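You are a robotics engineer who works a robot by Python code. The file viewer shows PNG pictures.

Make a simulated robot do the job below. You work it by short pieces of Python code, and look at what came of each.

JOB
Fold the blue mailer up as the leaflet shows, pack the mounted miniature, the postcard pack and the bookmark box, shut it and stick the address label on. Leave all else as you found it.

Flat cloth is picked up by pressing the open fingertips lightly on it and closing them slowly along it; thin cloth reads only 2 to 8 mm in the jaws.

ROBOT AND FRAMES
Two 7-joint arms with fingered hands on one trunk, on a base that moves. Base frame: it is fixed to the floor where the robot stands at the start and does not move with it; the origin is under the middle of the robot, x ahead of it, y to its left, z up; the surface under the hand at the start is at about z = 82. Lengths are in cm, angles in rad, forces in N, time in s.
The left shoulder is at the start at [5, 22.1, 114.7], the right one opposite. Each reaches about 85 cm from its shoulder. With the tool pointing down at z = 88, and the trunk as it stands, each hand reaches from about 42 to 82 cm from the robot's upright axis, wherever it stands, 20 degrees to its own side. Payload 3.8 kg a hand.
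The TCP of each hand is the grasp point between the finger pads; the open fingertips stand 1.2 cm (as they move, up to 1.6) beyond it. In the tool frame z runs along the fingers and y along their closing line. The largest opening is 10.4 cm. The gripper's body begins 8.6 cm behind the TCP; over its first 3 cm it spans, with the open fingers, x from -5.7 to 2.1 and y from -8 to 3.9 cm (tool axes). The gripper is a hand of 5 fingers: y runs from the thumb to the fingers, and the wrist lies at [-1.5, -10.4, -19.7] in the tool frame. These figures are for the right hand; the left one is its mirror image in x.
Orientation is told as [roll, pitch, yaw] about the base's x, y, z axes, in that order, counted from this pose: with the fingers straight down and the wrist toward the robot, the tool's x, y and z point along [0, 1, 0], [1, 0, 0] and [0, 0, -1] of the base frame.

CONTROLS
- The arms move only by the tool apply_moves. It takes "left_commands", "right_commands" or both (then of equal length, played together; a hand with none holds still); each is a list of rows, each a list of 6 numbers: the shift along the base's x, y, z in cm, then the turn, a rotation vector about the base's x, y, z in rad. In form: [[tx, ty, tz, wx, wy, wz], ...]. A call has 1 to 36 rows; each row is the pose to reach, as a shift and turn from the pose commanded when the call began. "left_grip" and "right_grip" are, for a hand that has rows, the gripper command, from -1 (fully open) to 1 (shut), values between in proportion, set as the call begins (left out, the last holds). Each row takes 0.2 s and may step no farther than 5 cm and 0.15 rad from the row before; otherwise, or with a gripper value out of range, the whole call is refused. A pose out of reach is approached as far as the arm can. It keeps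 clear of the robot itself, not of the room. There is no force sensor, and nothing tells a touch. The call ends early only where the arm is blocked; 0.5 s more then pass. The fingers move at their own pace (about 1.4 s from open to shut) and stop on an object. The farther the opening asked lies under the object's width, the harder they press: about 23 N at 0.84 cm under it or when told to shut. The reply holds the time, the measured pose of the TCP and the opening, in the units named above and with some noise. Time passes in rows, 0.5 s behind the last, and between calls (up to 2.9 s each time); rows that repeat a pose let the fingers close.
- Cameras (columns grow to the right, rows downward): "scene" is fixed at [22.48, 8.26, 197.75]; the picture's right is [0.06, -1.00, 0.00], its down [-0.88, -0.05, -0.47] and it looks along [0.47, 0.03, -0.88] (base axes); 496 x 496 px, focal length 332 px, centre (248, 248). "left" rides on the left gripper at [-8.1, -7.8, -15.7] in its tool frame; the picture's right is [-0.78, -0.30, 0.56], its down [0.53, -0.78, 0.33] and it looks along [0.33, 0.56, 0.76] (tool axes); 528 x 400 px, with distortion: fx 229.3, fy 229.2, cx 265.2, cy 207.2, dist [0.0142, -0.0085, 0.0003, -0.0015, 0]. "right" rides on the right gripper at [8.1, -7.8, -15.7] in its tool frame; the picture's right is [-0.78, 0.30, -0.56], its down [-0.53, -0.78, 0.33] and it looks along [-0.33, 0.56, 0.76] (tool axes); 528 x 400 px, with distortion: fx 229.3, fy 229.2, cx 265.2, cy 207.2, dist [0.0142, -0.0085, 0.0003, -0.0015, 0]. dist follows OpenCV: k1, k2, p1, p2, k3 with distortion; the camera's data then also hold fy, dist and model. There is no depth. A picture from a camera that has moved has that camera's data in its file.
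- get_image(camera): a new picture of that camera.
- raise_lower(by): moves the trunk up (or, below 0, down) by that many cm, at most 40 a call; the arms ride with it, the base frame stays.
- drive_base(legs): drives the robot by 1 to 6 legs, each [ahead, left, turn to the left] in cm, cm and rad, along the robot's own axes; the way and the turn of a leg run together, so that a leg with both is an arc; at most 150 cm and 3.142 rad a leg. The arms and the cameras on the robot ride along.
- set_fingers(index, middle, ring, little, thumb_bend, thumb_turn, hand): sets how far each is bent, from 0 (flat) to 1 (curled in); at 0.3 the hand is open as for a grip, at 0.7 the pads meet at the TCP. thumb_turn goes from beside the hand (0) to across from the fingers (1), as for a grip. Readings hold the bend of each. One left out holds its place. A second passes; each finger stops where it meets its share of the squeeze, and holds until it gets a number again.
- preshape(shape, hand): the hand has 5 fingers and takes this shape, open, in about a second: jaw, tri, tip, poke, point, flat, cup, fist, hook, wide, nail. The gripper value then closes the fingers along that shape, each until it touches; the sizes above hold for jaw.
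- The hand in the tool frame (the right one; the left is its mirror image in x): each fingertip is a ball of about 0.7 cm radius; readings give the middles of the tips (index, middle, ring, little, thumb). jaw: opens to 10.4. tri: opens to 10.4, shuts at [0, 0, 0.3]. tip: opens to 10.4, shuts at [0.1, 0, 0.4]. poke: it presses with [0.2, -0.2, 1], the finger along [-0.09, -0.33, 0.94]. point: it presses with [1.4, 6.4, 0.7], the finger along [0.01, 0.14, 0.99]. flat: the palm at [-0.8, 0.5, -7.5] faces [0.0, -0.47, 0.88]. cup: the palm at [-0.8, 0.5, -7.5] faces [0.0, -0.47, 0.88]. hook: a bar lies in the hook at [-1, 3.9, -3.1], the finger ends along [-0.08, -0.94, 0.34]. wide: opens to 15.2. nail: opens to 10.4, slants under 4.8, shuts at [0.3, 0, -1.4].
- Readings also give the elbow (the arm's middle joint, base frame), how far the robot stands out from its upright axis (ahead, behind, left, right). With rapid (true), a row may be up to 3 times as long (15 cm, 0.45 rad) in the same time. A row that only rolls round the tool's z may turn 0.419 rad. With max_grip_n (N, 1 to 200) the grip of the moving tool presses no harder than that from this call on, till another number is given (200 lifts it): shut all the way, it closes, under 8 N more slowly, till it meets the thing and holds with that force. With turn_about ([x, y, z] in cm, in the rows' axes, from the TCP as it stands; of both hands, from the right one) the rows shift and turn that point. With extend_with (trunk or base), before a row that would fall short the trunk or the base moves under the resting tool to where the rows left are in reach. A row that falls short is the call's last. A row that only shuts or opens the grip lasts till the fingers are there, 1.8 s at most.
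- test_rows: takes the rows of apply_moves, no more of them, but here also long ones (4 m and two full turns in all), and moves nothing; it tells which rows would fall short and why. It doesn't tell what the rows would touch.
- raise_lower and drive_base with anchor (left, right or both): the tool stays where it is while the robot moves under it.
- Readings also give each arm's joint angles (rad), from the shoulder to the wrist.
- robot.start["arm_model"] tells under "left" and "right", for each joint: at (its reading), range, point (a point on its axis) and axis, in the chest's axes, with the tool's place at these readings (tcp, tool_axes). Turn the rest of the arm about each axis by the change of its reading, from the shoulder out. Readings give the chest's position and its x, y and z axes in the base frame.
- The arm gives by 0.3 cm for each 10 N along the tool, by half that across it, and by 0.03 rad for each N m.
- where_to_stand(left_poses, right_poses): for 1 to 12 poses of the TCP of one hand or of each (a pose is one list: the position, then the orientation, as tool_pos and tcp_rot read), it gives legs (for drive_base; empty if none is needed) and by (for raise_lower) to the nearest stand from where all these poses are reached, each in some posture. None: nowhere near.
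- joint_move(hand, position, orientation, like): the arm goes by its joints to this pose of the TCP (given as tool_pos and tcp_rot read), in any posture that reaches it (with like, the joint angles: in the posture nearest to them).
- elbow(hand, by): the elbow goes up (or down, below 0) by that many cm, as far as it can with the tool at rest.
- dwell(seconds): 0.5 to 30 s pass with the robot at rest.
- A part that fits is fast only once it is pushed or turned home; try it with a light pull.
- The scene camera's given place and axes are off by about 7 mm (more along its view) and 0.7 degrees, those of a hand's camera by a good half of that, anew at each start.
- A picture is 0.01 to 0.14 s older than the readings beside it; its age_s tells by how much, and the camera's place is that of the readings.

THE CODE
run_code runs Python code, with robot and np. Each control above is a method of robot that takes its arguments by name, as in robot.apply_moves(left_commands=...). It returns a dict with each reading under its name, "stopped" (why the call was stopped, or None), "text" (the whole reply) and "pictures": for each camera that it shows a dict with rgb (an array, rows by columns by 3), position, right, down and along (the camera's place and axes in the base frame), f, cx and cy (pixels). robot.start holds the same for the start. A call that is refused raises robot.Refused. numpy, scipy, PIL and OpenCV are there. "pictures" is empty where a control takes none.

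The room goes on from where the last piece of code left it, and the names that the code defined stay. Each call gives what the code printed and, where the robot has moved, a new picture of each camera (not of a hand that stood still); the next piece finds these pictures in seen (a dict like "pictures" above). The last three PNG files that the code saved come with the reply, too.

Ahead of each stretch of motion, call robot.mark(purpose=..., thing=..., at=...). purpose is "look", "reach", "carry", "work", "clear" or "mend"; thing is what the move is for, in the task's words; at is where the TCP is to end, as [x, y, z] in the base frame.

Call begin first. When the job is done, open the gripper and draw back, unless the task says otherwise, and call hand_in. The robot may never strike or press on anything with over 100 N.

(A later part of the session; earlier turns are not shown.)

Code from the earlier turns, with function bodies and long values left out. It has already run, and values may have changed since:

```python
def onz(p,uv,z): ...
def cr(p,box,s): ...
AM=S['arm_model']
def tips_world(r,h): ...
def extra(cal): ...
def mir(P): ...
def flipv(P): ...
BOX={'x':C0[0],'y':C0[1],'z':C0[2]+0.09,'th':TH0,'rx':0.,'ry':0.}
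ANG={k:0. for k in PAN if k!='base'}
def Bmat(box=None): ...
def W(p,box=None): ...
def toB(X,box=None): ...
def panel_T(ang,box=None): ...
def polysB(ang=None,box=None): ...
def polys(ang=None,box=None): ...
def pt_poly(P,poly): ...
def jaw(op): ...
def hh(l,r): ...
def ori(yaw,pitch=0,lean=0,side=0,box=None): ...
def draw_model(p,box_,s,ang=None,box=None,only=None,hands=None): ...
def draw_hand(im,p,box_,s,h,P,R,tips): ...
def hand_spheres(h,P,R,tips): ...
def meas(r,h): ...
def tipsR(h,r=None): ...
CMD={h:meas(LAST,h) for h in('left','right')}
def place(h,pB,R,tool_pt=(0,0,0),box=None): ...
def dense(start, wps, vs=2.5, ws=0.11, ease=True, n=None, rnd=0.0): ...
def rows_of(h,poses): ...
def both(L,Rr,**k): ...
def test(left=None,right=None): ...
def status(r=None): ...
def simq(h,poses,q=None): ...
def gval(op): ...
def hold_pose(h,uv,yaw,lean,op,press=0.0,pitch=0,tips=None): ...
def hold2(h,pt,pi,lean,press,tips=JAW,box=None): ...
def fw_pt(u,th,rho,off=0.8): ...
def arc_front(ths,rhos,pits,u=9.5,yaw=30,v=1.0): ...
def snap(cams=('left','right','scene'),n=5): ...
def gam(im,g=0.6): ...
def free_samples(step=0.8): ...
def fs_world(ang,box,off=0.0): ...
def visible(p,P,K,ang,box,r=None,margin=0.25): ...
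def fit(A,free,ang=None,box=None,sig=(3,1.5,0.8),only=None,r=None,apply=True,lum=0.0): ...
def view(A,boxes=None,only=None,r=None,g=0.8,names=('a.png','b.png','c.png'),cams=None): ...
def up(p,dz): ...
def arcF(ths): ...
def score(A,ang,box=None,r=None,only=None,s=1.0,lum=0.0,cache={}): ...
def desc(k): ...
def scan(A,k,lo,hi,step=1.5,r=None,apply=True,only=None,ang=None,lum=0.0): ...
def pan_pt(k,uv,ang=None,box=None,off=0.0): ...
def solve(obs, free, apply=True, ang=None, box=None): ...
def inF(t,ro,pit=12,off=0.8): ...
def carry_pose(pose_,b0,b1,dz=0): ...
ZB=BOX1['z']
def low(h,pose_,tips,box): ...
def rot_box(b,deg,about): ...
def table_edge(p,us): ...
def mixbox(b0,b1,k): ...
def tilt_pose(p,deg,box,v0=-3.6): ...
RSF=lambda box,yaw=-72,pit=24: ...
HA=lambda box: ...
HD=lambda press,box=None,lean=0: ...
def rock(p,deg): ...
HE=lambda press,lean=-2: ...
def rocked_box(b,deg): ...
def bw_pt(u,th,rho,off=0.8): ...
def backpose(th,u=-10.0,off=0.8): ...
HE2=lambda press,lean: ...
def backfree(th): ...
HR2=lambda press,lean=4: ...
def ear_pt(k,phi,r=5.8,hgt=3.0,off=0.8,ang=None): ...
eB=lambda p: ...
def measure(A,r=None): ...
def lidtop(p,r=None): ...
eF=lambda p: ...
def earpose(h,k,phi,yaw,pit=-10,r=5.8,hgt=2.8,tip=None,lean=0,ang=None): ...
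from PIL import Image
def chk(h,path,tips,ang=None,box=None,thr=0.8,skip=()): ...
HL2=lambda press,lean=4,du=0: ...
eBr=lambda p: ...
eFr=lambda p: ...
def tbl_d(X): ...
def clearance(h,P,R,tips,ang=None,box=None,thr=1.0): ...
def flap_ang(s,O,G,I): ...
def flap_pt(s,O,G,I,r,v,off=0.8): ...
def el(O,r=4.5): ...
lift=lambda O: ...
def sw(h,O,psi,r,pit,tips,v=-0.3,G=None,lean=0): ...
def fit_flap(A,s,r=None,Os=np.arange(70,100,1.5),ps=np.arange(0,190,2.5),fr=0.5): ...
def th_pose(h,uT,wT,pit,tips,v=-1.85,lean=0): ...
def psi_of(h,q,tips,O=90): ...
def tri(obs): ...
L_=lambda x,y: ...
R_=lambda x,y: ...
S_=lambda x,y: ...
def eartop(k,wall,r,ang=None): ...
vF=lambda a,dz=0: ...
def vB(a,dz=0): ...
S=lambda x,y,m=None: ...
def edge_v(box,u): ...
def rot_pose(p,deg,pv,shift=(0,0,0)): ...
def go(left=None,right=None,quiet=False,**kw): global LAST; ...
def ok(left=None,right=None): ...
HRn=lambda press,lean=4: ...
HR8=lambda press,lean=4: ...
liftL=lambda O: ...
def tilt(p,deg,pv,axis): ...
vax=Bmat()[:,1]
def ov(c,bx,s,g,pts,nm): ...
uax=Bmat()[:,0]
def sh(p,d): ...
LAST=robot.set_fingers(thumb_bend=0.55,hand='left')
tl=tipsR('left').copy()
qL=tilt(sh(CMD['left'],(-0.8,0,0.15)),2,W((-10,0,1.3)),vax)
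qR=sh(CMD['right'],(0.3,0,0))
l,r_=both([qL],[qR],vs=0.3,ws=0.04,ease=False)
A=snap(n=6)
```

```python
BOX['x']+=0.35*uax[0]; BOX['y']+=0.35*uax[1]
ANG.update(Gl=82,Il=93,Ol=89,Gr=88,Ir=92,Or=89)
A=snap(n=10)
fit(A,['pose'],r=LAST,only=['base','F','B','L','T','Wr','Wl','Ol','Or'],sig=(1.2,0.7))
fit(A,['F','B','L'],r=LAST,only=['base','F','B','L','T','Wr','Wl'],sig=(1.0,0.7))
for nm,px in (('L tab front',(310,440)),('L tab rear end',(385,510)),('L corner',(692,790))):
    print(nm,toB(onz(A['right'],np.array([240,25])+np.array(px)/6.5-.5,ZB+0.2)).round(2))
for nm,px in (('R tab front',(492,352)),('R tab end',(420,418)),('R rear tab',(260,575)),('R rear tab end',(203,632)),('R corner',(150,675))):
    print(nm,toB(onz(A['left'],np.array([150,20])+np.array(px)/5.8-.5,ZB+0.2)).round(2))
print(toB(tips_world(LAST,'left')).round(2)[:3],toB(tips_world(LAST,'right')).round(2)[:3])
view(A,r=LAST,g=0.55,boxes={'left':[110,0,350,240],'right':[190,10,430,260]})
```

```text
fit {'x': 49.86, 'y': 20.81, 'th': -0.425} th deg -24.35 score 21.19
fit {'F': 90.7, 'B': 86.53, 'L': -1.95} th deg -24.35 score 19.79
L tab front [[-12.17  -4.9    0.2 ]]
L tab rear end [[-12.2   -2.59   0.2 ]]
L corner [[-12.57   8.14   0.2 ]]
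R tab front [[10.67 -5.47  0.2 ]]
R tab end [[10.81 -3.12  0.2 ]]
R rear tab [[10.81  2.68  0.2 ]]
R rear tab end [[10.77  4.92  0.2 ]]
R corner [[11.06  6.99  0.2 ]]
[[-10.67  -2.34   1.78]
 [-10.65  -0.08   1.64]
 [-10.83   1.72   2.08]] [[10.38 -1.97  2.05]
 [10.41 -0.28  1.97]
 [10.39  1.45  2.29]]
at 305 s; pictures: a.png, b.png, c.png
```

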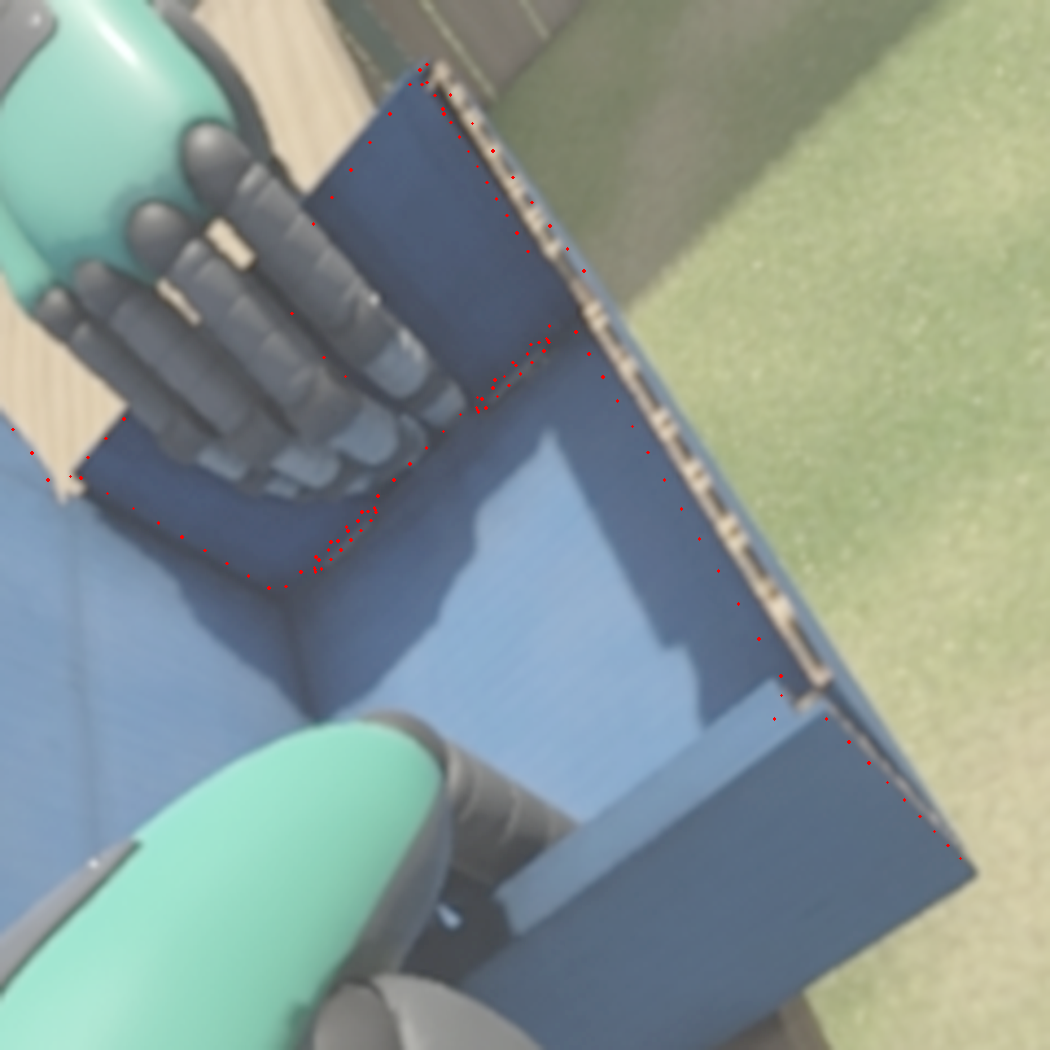

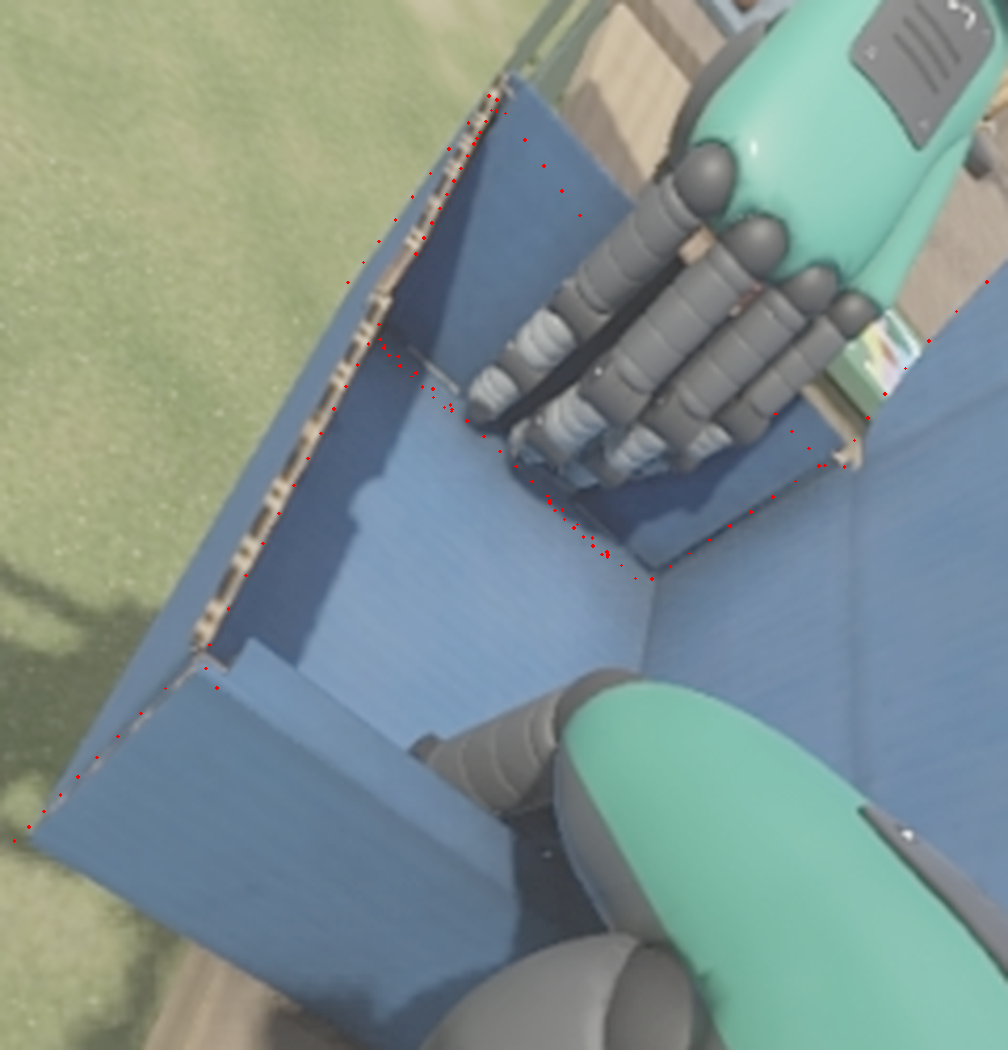

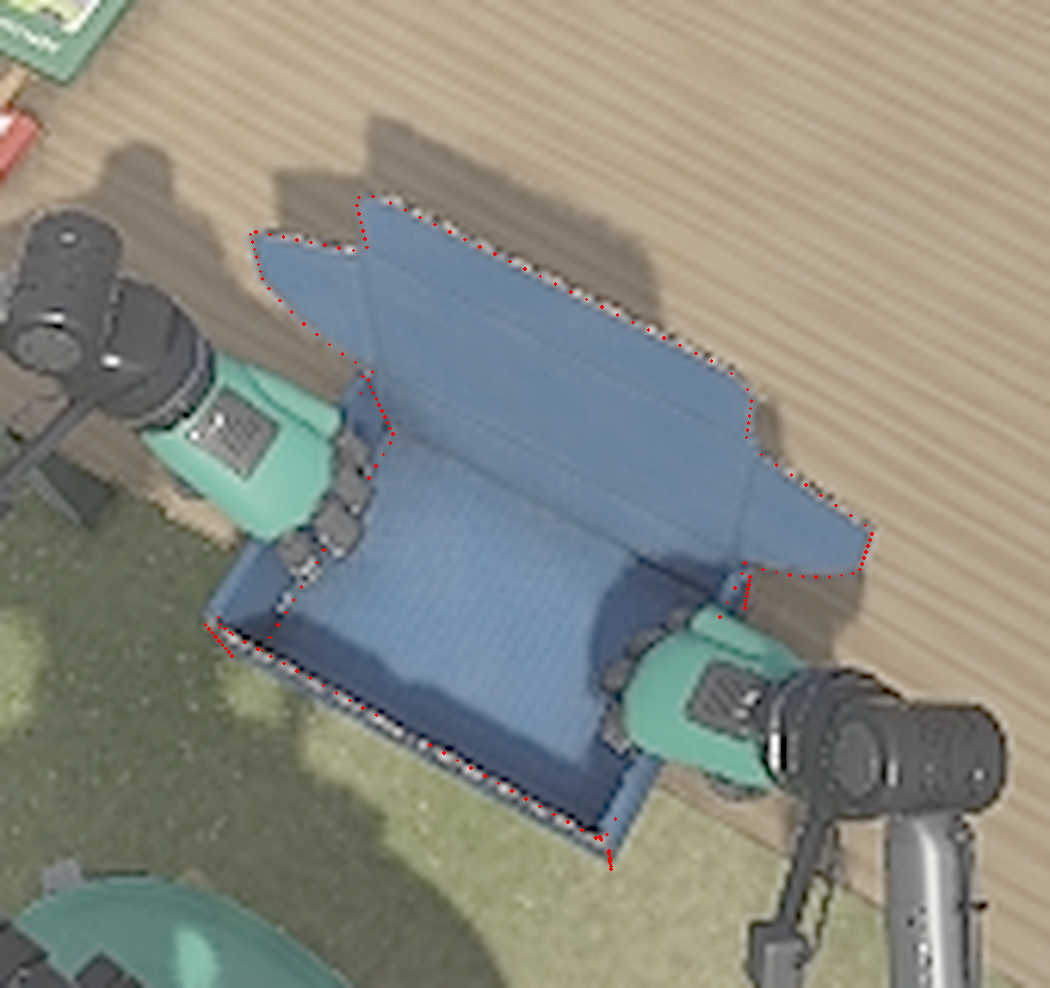

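```python
qL=sh(CMD['left'],(-0.5,0,-0.4)); qR=sh(CMD['right'],(0.2,0,0))
l,r_=both([qL],[qR],vs=0.25,ws=0.04,ease=False)
go(l+[l[-1]],r_+[r_[-1]])
def span(): 
    a=toB(tips_world(LAST,'left'))[:3,0].mean(); b=toB(tips_world(LAST,'right'))[:3,0].mean(); print('span',round(a,2),round(b,2),round(b-a,2))
span()
A=snap(n=8)
gam(cr(A['right'],[260,70,380,170],9),0.45).save('c.png')
gam(cr(A['left'],[155,55,260,150],10),0.42).save('a.png')
```

```text
left tcpB [-14.18  -1.25   2.46] err [ 0.81 -0.1   0.07] [-0.    -0.013 -0.012] w 5.18 fingers q [0.593, 0.719, -0.586, 2.077, 1.23, -1.484, -0.599] elb [-47. -20.  13.]
   tipsB [[-10.98, -2.35, 1.33], [-11.05, -0.06, 1.27], [-11.16, 1.75, 1.65], [-11.12, 2.99, 3.42], [-17.41, -0.72, 2.41]]
   tips [[-1.03, 3.31, 0.83], [1.26, 3.2, 0.9], [3.06, 3.02, 0.53], [4.3, 2.87, -1.23], [0.47, -3.22, 0.34]] [0.45, 0.48, 0.5, 0.56, 0.53, 1.0]
right tcpB [12.97 -1.45  2.25] err [-0.74 -0.15  0.15] [0.004 0.016 0.009] w 3.38 jaw q [0.745, 0.927, -0.684, 1.838, 1.651, -1.396, -1.08] elb [ 37. -30.  18.]
   tipsB [[10.45, -2.06, 1.93], [10.48, -0.37, 1.85], [10.51, 1.2, 2.31], [10.33, 2.82, 3.56], [15.53, -1.45, 1.91]]
   tips [[0.61, 2.51, 0.35], [-1.08, 2.48, 0.44], [-2.65, 2.46, -0.01], [-4.27, 2.66, -1.25], [0.0, -2.57, 0.3]] [0.57, 0.57, 0.57, 0.57, 0.58, 1.0]
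t 306.5 stopped None chest [16.28, 45.77, 115.22]
span -11.06 10.48 21.54
at 307 s; pictures: scene, left, c.png, a.png
```

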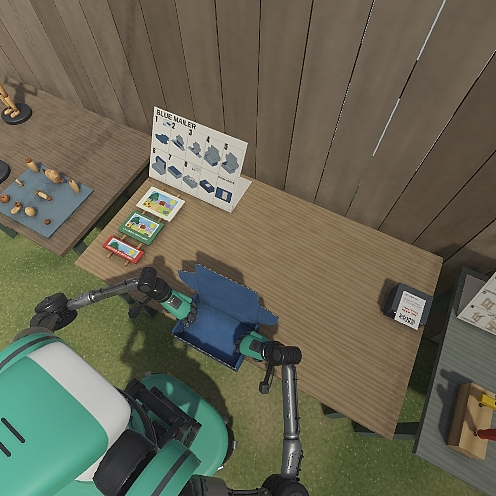

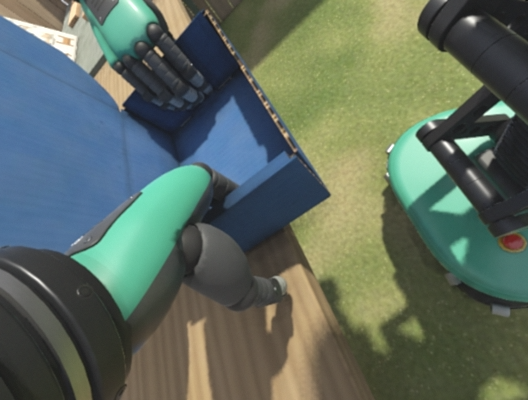

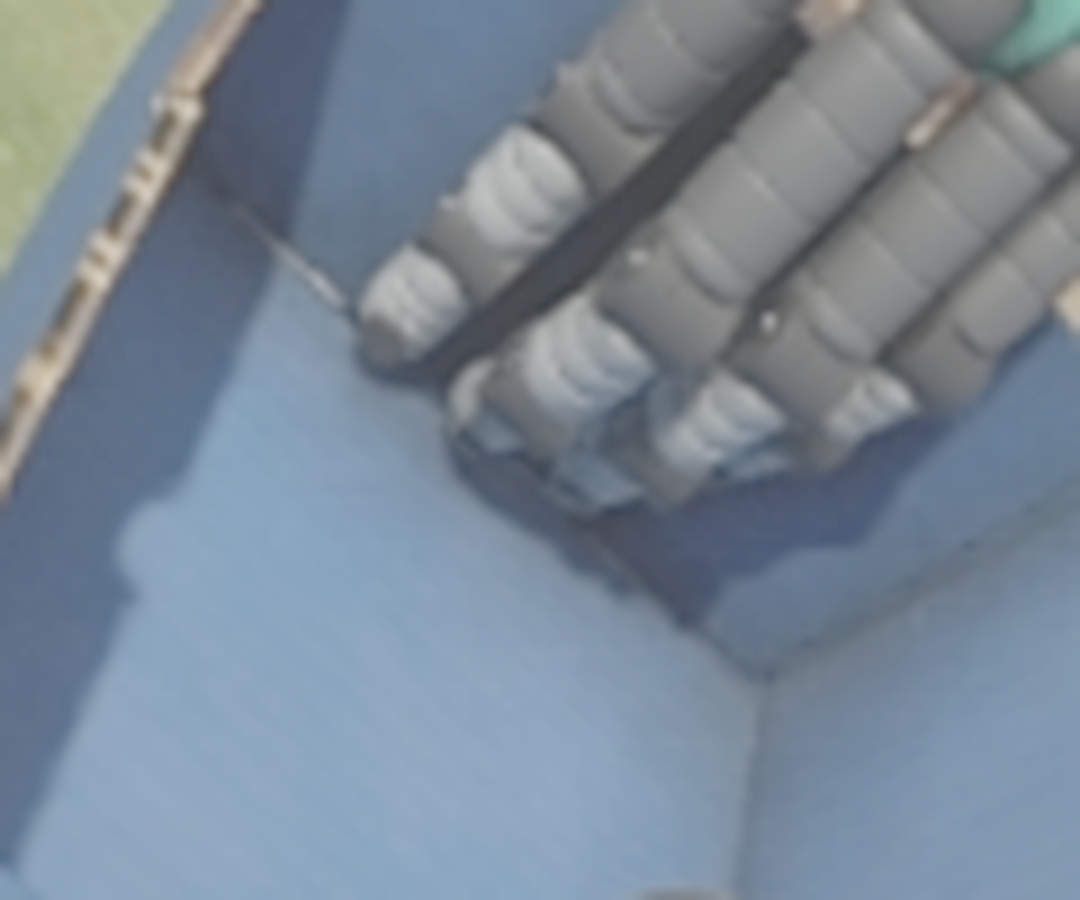

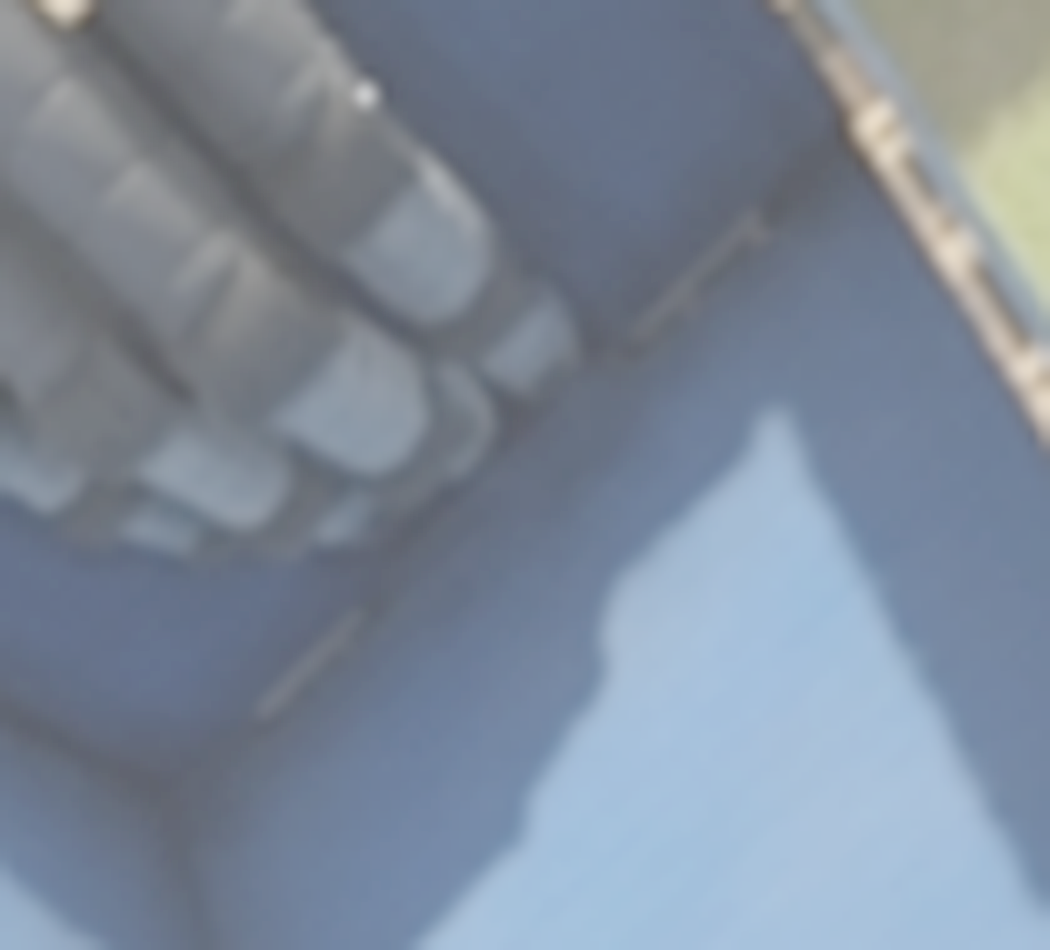

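```python
qL=sh(CMD['left'],(0,0,-0.6)); qR=sh(CMD['right'],(0,0,-0.5))
l,r_=both([qL],[qR],vs=0.3,ease=False)
go(l+[l[-1]],r_+[r_[-1]]); span()
A=snap(n=8)
gam(cr(A['right'],[260,70,380,170],9),0.45).save('a.png')
qL=sh(CMD['left'],(2.3,0,0.3)); qR=sh(CMD['right'],(-1.7,0,0.3))
l,r_=both([qL],[qR],vs=0.6,ease=False)
robot.mark(purpose='clear',thing='inner panels of the mailer: ease off to see that the tabs hold',at=[float(x) for x in qR[0]])
go(l,r_); span()
A=snap(n=8)
gam(cr(A['right'],[240,25,400,185],6.5),0.45).save('c.png')
gam(cr(A['left'],[130,0,310,180],5.8),0.45).save('b.png')
```

```text
left tcpB [-14.06  -1.3    2.29] err [ 0.93 -0.15  0.5 ] [ 0.006 -0.025 -0.008] w 5.1 fingers q [0.583, 0.723, -0.583, 2.077, 1.229, -1.466, -0.606] elb [-47. -20.  13.]
   tipsB [[-10.99, -2.39, 1.25], [-10.97, -0.14, 1.08], [-11.02, 1.7, 1.57], [-11.03, 2.95, 3.31], [-17.29, -0.77, 2.21]]
   tips [[-1.05, 3.16, 0.78], [1.2, 3.16, 0.96], [3.04, 3.04, 0.49], [4.3, 2.87, -1.23], [0.47, -3.22, 0.34]] [0.46, 0.49, 0.5, 0.56, 0.53, 1.0]
right tcpB [13.   -1.41  2.35] err [-0.71 -0.11  0.75] [0.008 0.019 0.01 ] w 3.36 jaw q [0.738, 0.927, -0.682, 1.834, 1.651, -1.389, -1.087] elb [ 37. -30.  18.]
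   tipsB [[10.66, -1.97, 2.06], [10.55, -0.34, 2.14], [10.54, 1.24, 2.42], [10.4, 2.87, 3.6], [15.56, -1.41, 2.0]]
   tips [[0.56, 2.33, 0.33], [-1.07, 2.44, 0.26], [-2.65, 2.46, -0.01], [-4.29, 2.62, -1.17], [0.0, -2.57, 0.3]] [0.57, 0.57, 0.57, 0.57, 0.58, 1.0]
t 307.5 stopped None chest [16.2, 45.93, 115.19]
span -10.99 10.58 21.57
left tcpB [-12.6   -1.09   2.24] err [0.09 0.06 0.15] [ 0.001 -0.008 -0.001] w 4.41 fingers q [0.621, 0.672, -0.625, 2.058, 1.183, -1.489, -0.564] elb [-46. -19.  13.]
   tipsB [[-10.08, -2.15, 1.22], [-10.43, -0.06, 1.29], [-10.23, 1.86, 1.65], [-9.96, 3.03, 3.18], [-15.83, -0.59, 2.21]]
   tips [[-1.04, 2.61, 0.77], [1.05, 2.24, 0.73], [2.97, 2.38, 0.36], [4.14, 2.49, -1.19], [0.47, -3.22, 0.34]] [0.5, 0.56, 0.55, 0.58, 0.53, 1.0]
right tcpB [12.12 -1.25  2.07] err [0.11 0.05 0.17] [ 0.003  0.003 -0.002] w 2.77 jaw q [0.752, 0.904, -0.7, 1.848, 1.614, -1.391, -1.038] elb [ 37. -29.  18.]
   tipsB [[10.18, -1.78, 1.69], [10.24, -0.12, 1.7], [9.77, 1.62, 2.14], [9.62, 3.08, 3.24], [14.69, -1.28, 1.76]]
   tips [[0.55, 1.93, 0.38], [-1.11, 1.89, 0.38], [-2.84, 2.38, -0.06], [-4.3, 2.55, -1.15], [0.0, -2.57, 0.3]] [0.61, 0.61, 0.58, 0.57, 0.58, 1.0]
t 308.8 stopped None chest [16.17, 45.85, 115.22]
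span -10.25 10.07 20.31
at 309 s; pictures: scene, right, left, a.png, c.png, b.png
```

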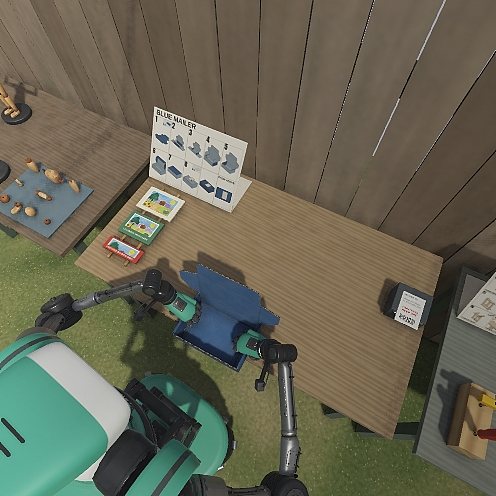

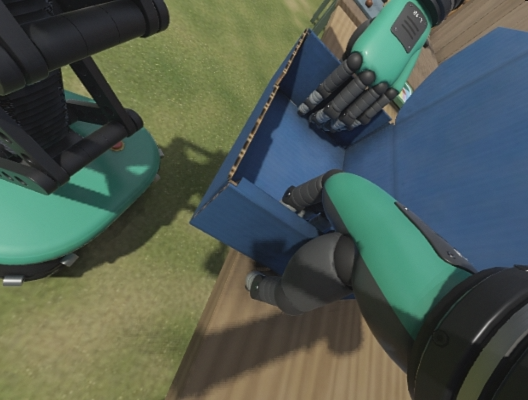

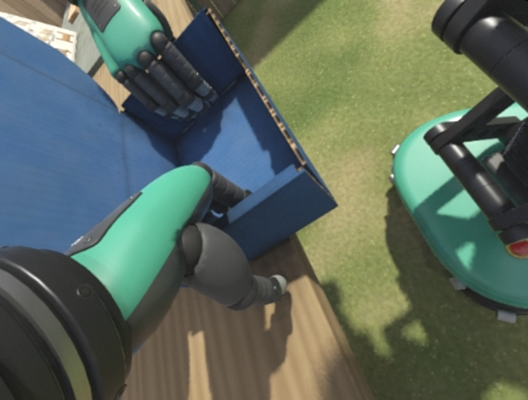

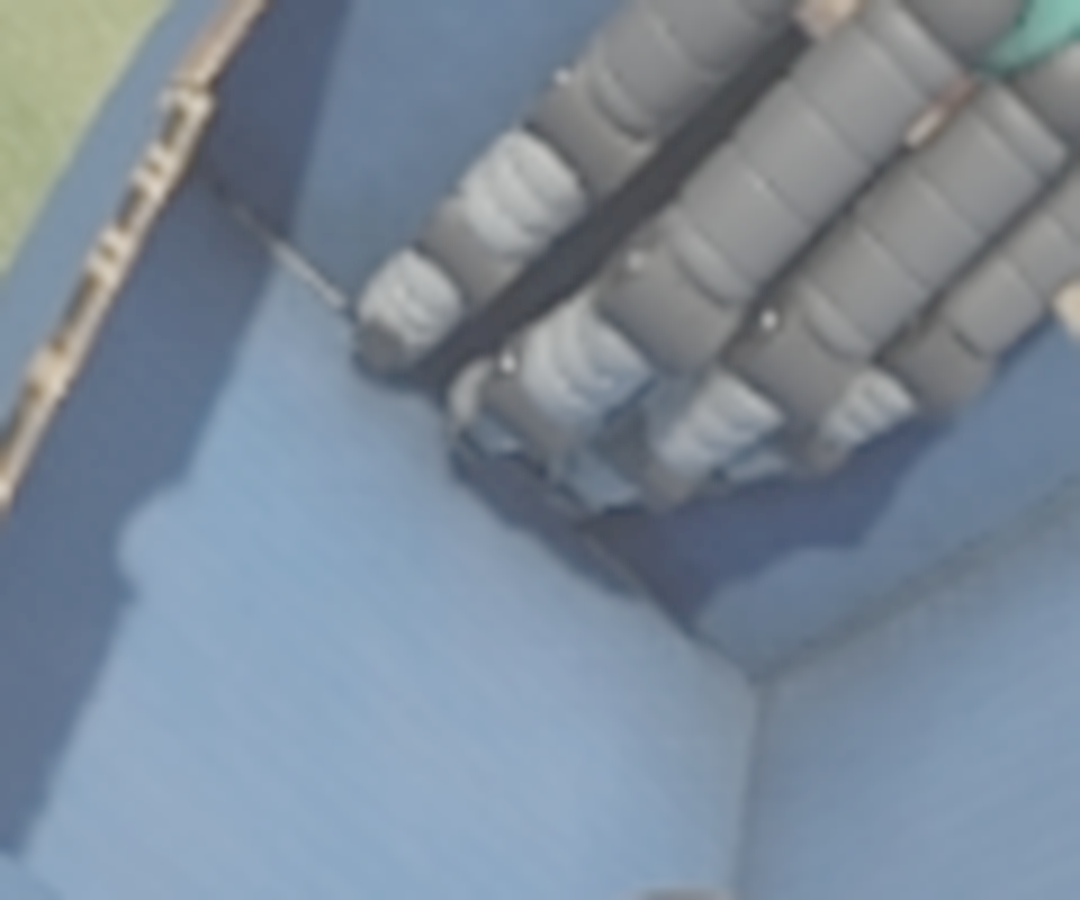

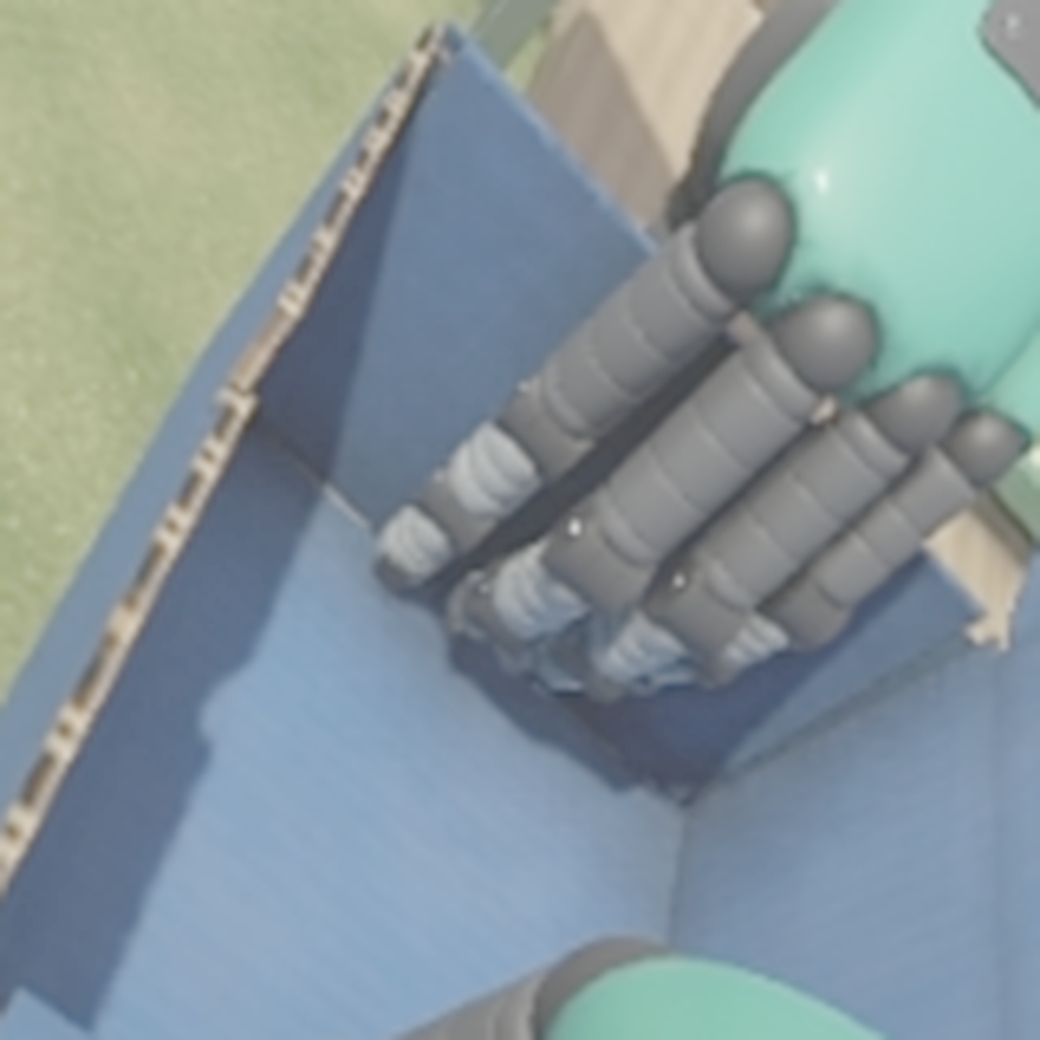

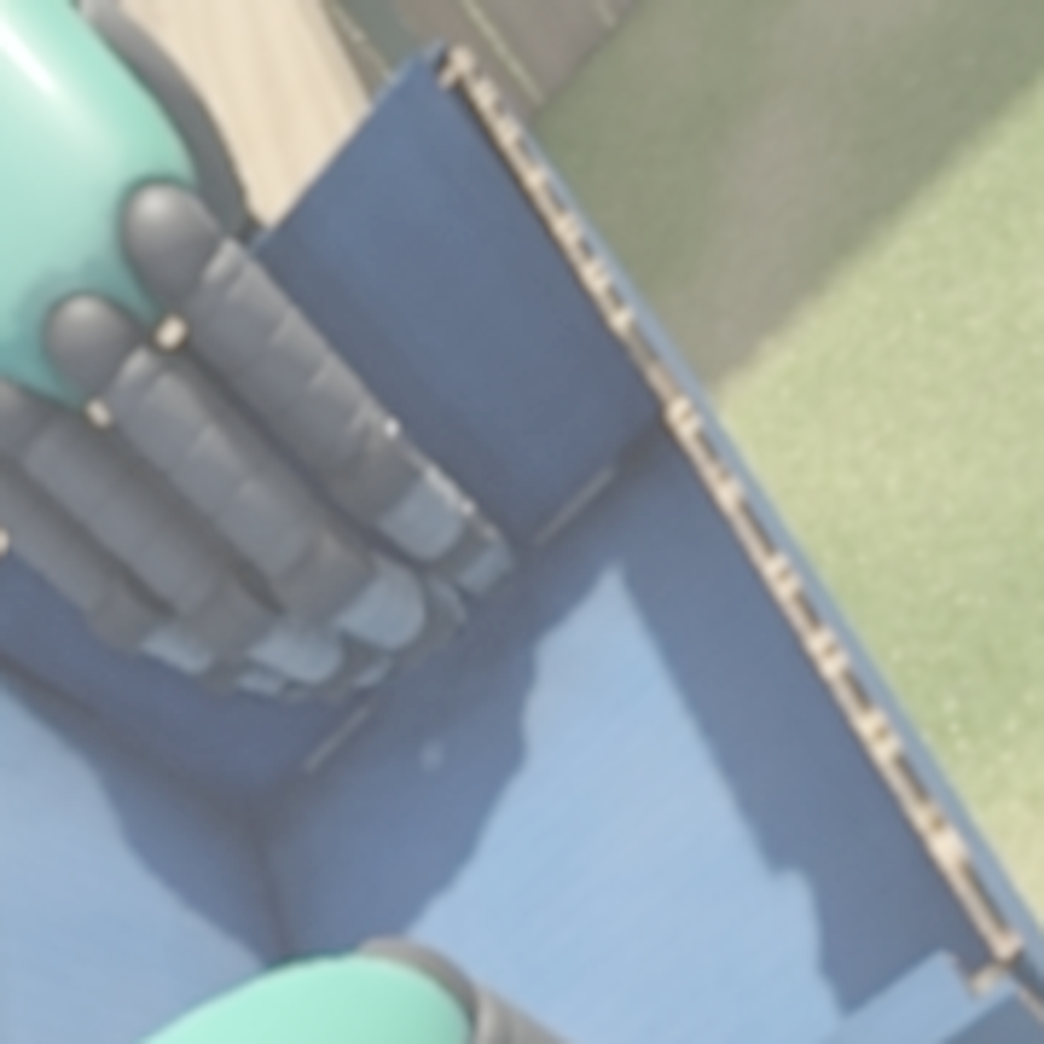

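```python
A=snap(n=12)
fit(A,['pose'],r=LAST,only=['base','F','B','L','T','Wr','Wl','Ol','Or'],sig=(1.2,0.7))
span()
def prof(s,O,G,I,v=-7.52,off=0.1):
    an=flap_ang(s,O,G,I); sg=1 if s=='r' else -1
    return [toB(pan_pt('G'+s,(sg*19.65,v),an,off=-off)),toB(pan_pt('G'+s,(sg*20.35,v),an,off=-off)),toB(pan_pt('I'+s,(sg*20.35,v),an,off=-off))]
cols=[(255,0,0),(255,255,0),(0,255,0)]
ov('right',[210,160,270,220],17,0.55,[(c,prof('r',89,G,176-G)) for c,G in zip(cols,(90,65,40))]+[((0,255,255),[(11.72,-7.9,7.55),(12.26,-7.85,7.62),(12.03,-7.85,7.62)])],'a.png')
ov('left',[270,140,330,200],17,0.55,[(c,prof('l',89,G,181-G)) for c,G in zip(cols,(90,65,40))]+[((0,255,255),[(-11.72,-7.9,7.55),(-12.26,-7.85,7.62),(-12.03,-7.85,7.62)])],'b.png')
tile_=Image.new('RGB',(1040,520))
tile_.paste(gam(cr(A['left'],[190,0,230,40],13),0.45),(0,0)); tile_.paste(gam(cr(A['right'],[290,20,330,60],13),0.45),(520,0)); tile_.save('c.png')
```

```text
fit {'x': 49.61, 'y': 20.65, 'th': -0.426} th deg -24.4 score 23.07
span -10.49 9.82 20.31
at 309 s; pictures: a.png, b.png, c.png
```

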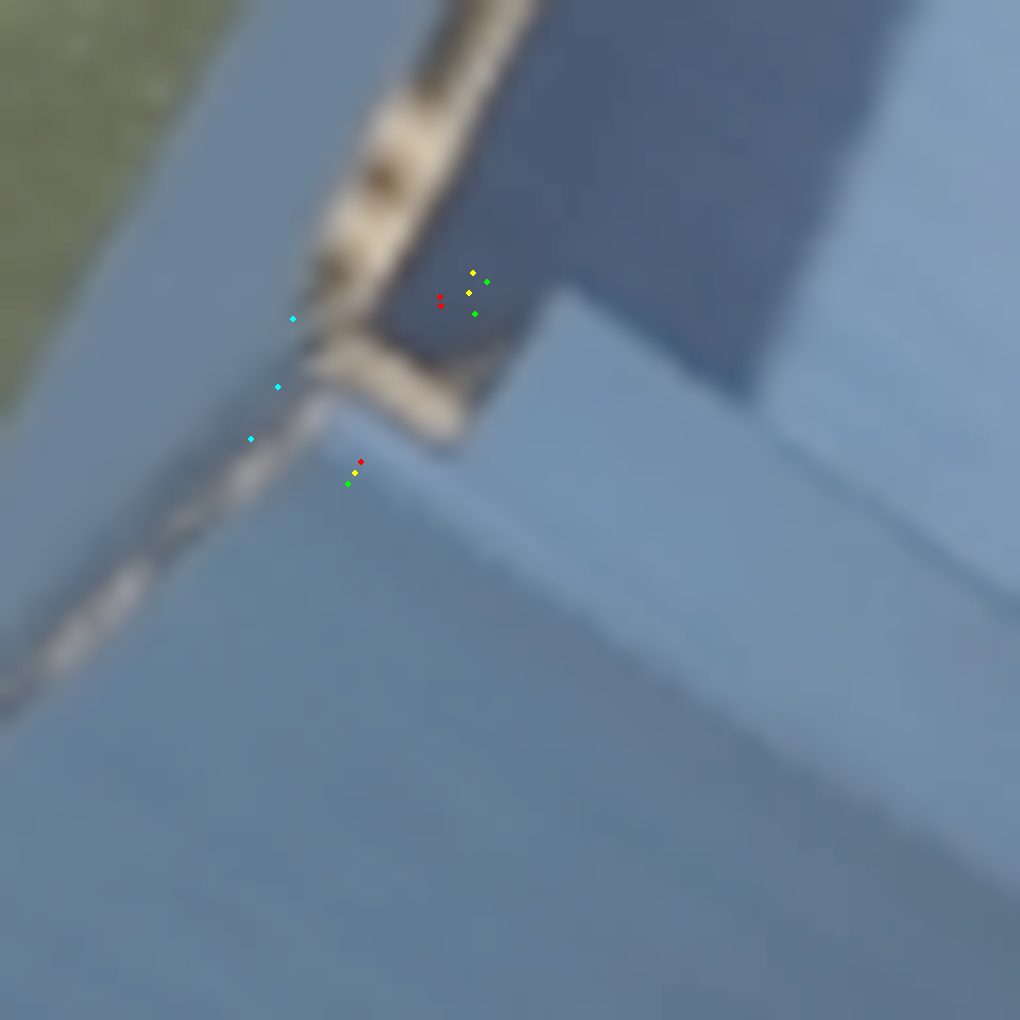

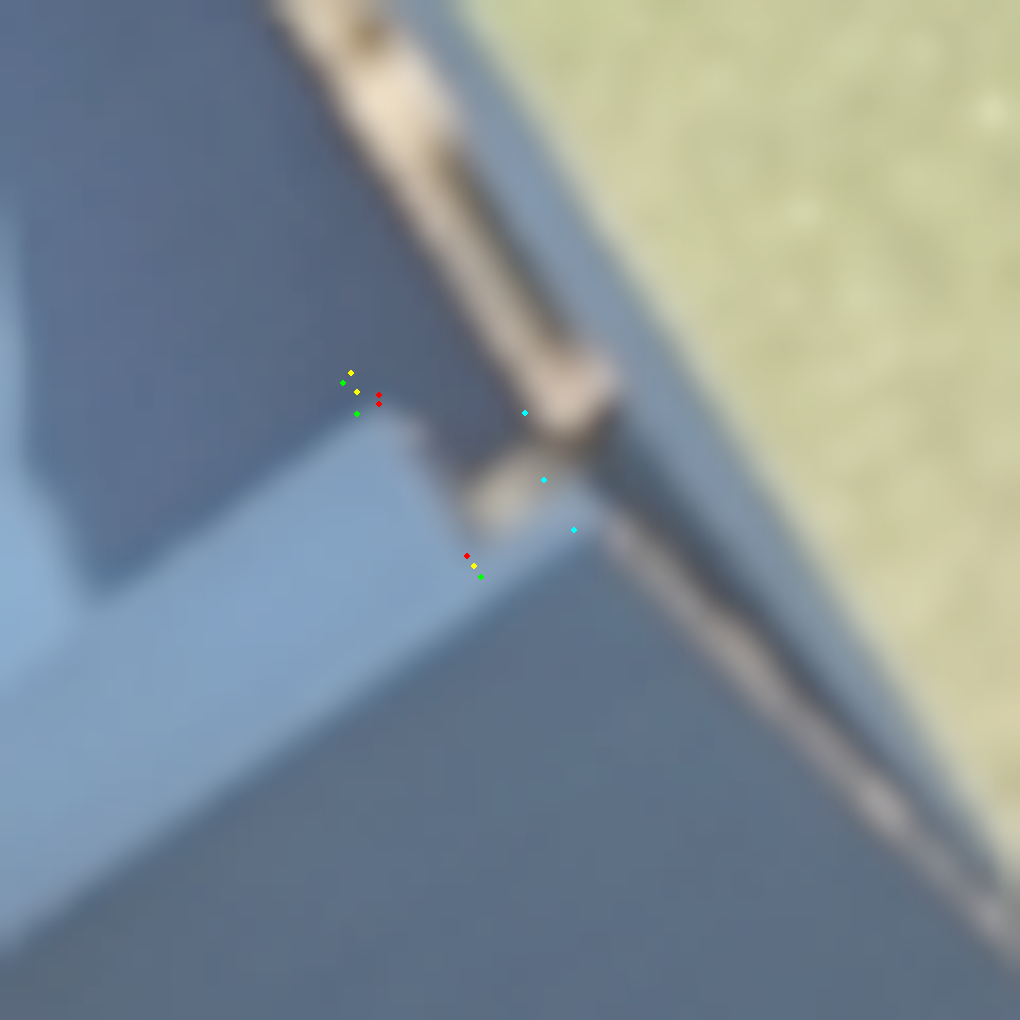

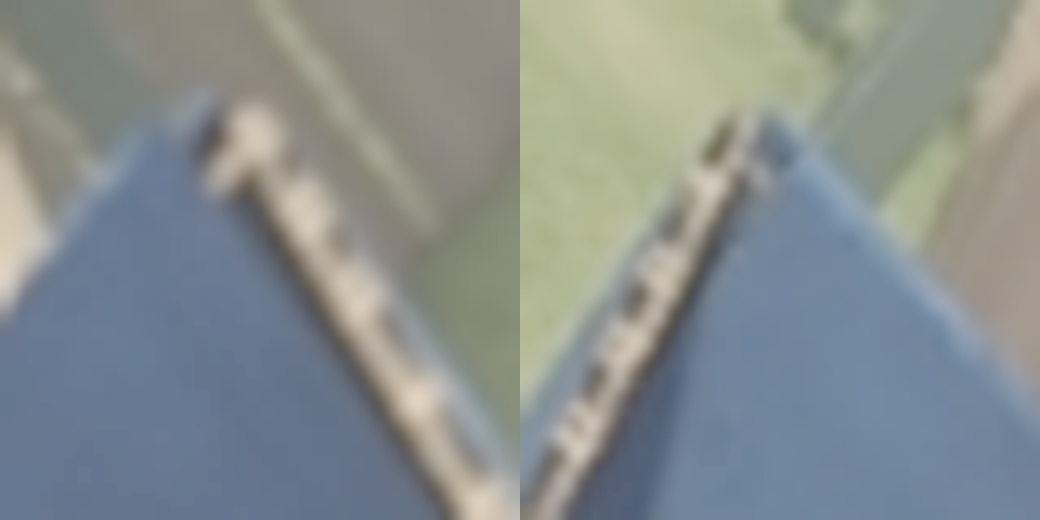

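```python
print(np.round(AM['right']['range'],2).tolist())
for pit in (-15,-25,-35,-45,-55,-64):
    q=place('right',(7.5,0.6,1.0),ori(90,pit,0),(-1.1,4.2,0.45))
    print(pit,toB(q[0]).round(1),simq('right',dense(CMD['right'],[q])),ok(None,dense(CMD['right'],[q])))
print(toB(LAST['chest position']))
```

```text
[[-1.15, 2.97], [-0.4, 2.57], [-2.57, 2.57], [0.03, 2.51], [-2.86, 2.86], [-2.01, 2.01], [-3.0, 3.0]]
-15 [11.4 -0.5  2.5] (array([ 0.91,  0.81, -0.84,  1.87,  1.38, -1.54, -0.86]), np.float64(0.0)) True
-25 [11.1 -0.5  3.2] (array([ 0.99,  0.74, -0.93,  1.89,  1.26, -1.66, -0.75]), np.float64(0.0)) True
-35 [10.7 -0.5  3.8] (array([ 1.07,  0.65, -1.03,  1.87,  1.14, -1.79, -0.66]), np.float64(0.0)) True
-45 [10.2 -0.5  4.3] (array([ 1.14,  0.56, -1.13,  1.84,  1.05, -1.91, -0.6 ]), np.float64(0.0)) True
-55 [ 9.5 -0.5  4.7] (array([ 1.24,  0.47, -1.28,  1.78,  1.02, -1.99, -0.52]), np.float64(0.0)) True
-64 [ 8.9 -0.5  5. ] (array([ 1.41,  0.39, -1.51,  1.7 ,  1.09, -1.99, -0.43]), np.float64(0.0)) True
[ -9.131 -40.861  33.256]
at 309 s; pictures: scene
```

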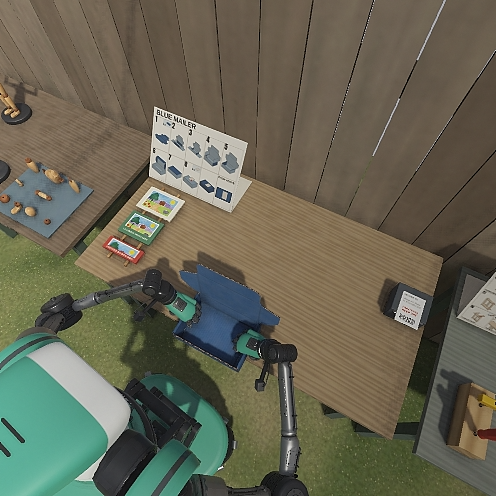

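```python
J86=jaw(8.6)
def cc(uF,wF,p,tips=J86,v=1.3): return place('right',(uF,v,wF),ori(90,-p,0),tips[1])
LH=(*meas(LAST,'left'),tipsR('left'))
an=flap_ang('r',87,55,85)
wps=[cc(6.6,2.9,6,v=0.2),cc(6.0,4.4,24,v=0.8),cc(4.8,3.6,42),cc(3.8,1.9,55)]
for q in wps: print(toB(q[0]+J86@q[1].T)[[1,4]].round(1).tolist(),clearance('right',*q,J86,an,thr=0.9),hh(LH,(*q,J86)))
pr=dense(CMD['right'],wps,vs=1.6,ws=0.1)
print(len(pr),ok(None,pr))
```

```text
[[6.6, 0.2, 2.9], [16.5, -0.9, 4.1]] {('Ir', 'index'): -0.37, ('Ir', 'middle'): -0.42, ('Ir', 'ring'): -0.04} (11.0, 'middle', 'middle')
[[6.0, 0.8, 4.4], [15.0, -0.3, 8.6]] {} (9.3, 'middle', 'middle')
[[4.8, 1.3, 3.6], [12.1, 0.2, 10.4]] {} (6.8, 'middle', 'middle')
[[3.8, 1.3, 1.9], [9.4, 0.2, 10.2]] {} (4.3, 'middle', 'palm')
12 True
at 309 s; pictures: scene
```

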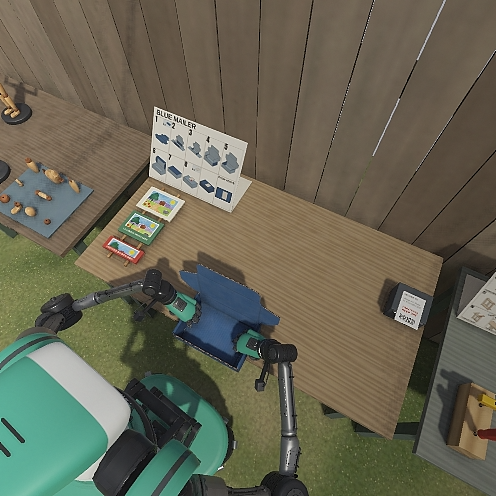

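```python
print(ANG,BOX)
A=snap()
```

```text
{'F': np.float64(90.69655773293223), 'B': np.float64(86.53362272958054), 'L': np.float64(-1.9493336815038977), 'T': np.float64(2.400646851563759), 'EFr': 90, 'EBr': 90, 'Wr': 0.0, 'Or': 89, 'Gr': 88, 'Ir': 92, 'EFl': 90, 'EBl': 90, 'Wl': np.float64(6.211905311617543), 'Ol': 89, 'Gl': 82, 'Il': 93} {'x': np.float64(49.607111719080905), 'y': np.float64(20.652115450273772), 'z': np.float64(81.96361946498386), 'th': np.float64(-0.4259298990985297), 'rx': 0, 'ry': 0}
at 309 s; pictures: none, as the robot has not moved
```

```python
status()
for c,n in zip(('left','right','scene'),('a.png','b.png','c.png')):
    im=A[c]['rgb']; 
    gam(cr(A[c],(0,0,im.shape[1],im.shape[0]),2),0.8).save(n)
print(len(pr)); 
for p in pr: print(toB(p[0]).round(2), toB(p[0]+J86@p[1].T)[[1,4]].round(2).tolist())
```

```text
left tcpB [-12.84  -0.94   2.24] err [0.09 0.06 0.15] [ 0.001 -0.008 -0.001] w 4.41 fingers q [0.621, 0.672, -0.625, 2.058, 1.183, -1.489, -0.564] elb [-46. -19.  13.]
   tipsB [[-10.32, -2.0, 1.22], [-10.67, 0.1, 1.29], [-10.48, 2.02, 1.65], [-10.21, 3.18, 3.18], [-16.07, -0.44, 2.21]]
   tips [[-1.04, 2.61, 0.77], [1.05, 2.24, 0.73], [2.97, 2.38, 0.36], [4.14, 2.49, -1.19], [0.47, -3.22, 0.34]] [0.5, 0.56, 0.55, 0.58, 0.53, 1.0]
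right tcpB [11.88 -1.08  2.07] err [0.11 0.05 0.17] [ 0.003  0.003 -0.002] w 2.77 jaw q [0.752, 0.904, -0.7, 1.848, 1.614, -1.391, -1.038] elb [ 36. -29.  18.]
   tipsB [[9.94, -1.6, 1.69], [10.0, 0.06, 1.7], [9.53, 1.79, 2.14], [9.38, 3.25, 3.24], [14.45, -1.1, 1.76]]
   tips [[0.55, 1.93, 0.38], [-1.11, 1.89, 0.38], [-2.84, 2.38, -0.06], [-4.3, 2.55, -1.15], [0.0, -2.57, 0.3]] [0.61, 0.61, 0.58, 0.57, 0.58, 1.0]
t 308.8 stopped None chest [16.17, 45.85, 115.22]
12
[11.68 -1.05  2.55] [[6.73, 0.08, 1.96], [16.7, -1.1, 2.51]]
[11.51 -0.91  3.79] [[6.6, 0.2, 2.87], [16.52, -0.92, 4.08]]
[11.18 -0.73  4.68] [[6.38, 0.37, 3.31], [16.15, -0.75, 5.43]]
[10.85 -0.55  5.55] [[6.2, 0.55, 3.75], [15.73, -0.57, 6.76]]
[10.52 -0.38  6.42] [[6.05, 0.72, 4.2], [15.26, -0.39, 8.08]]
[10.02 -0.22  6.88] [[5.77, 0.88, 4.25], [14.59, -0.23, 8.96]]
[ 9.38 -0.07  7.  ] [[5.4, 1.03, 4.0], [13.74, -0.09, 9.5]]
[8.75 0.08 7.13] [[5.06, 1.18, 3.77], [12.86, 0.06, 10.02]]
[8.1  0.2  7.17] [[4.73, 1.3, 3.48], [11.92, 0.18, 10.42]]
[7.32 0.2  6.76] [[4.31, 1.3, 2.77], [10.83, 0.18, 10.35]]
[6.66 0.2  6.4 ] [[3.97, 1.3, 2.2], [9.88, 0.18, 10.26]]
[6.31 0.2  6.21] [[3.8, 1.3, 1.9], [9.37, 0.18, 10.2]]
at 309 s; pictures: a.png, b.png, c.png
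```

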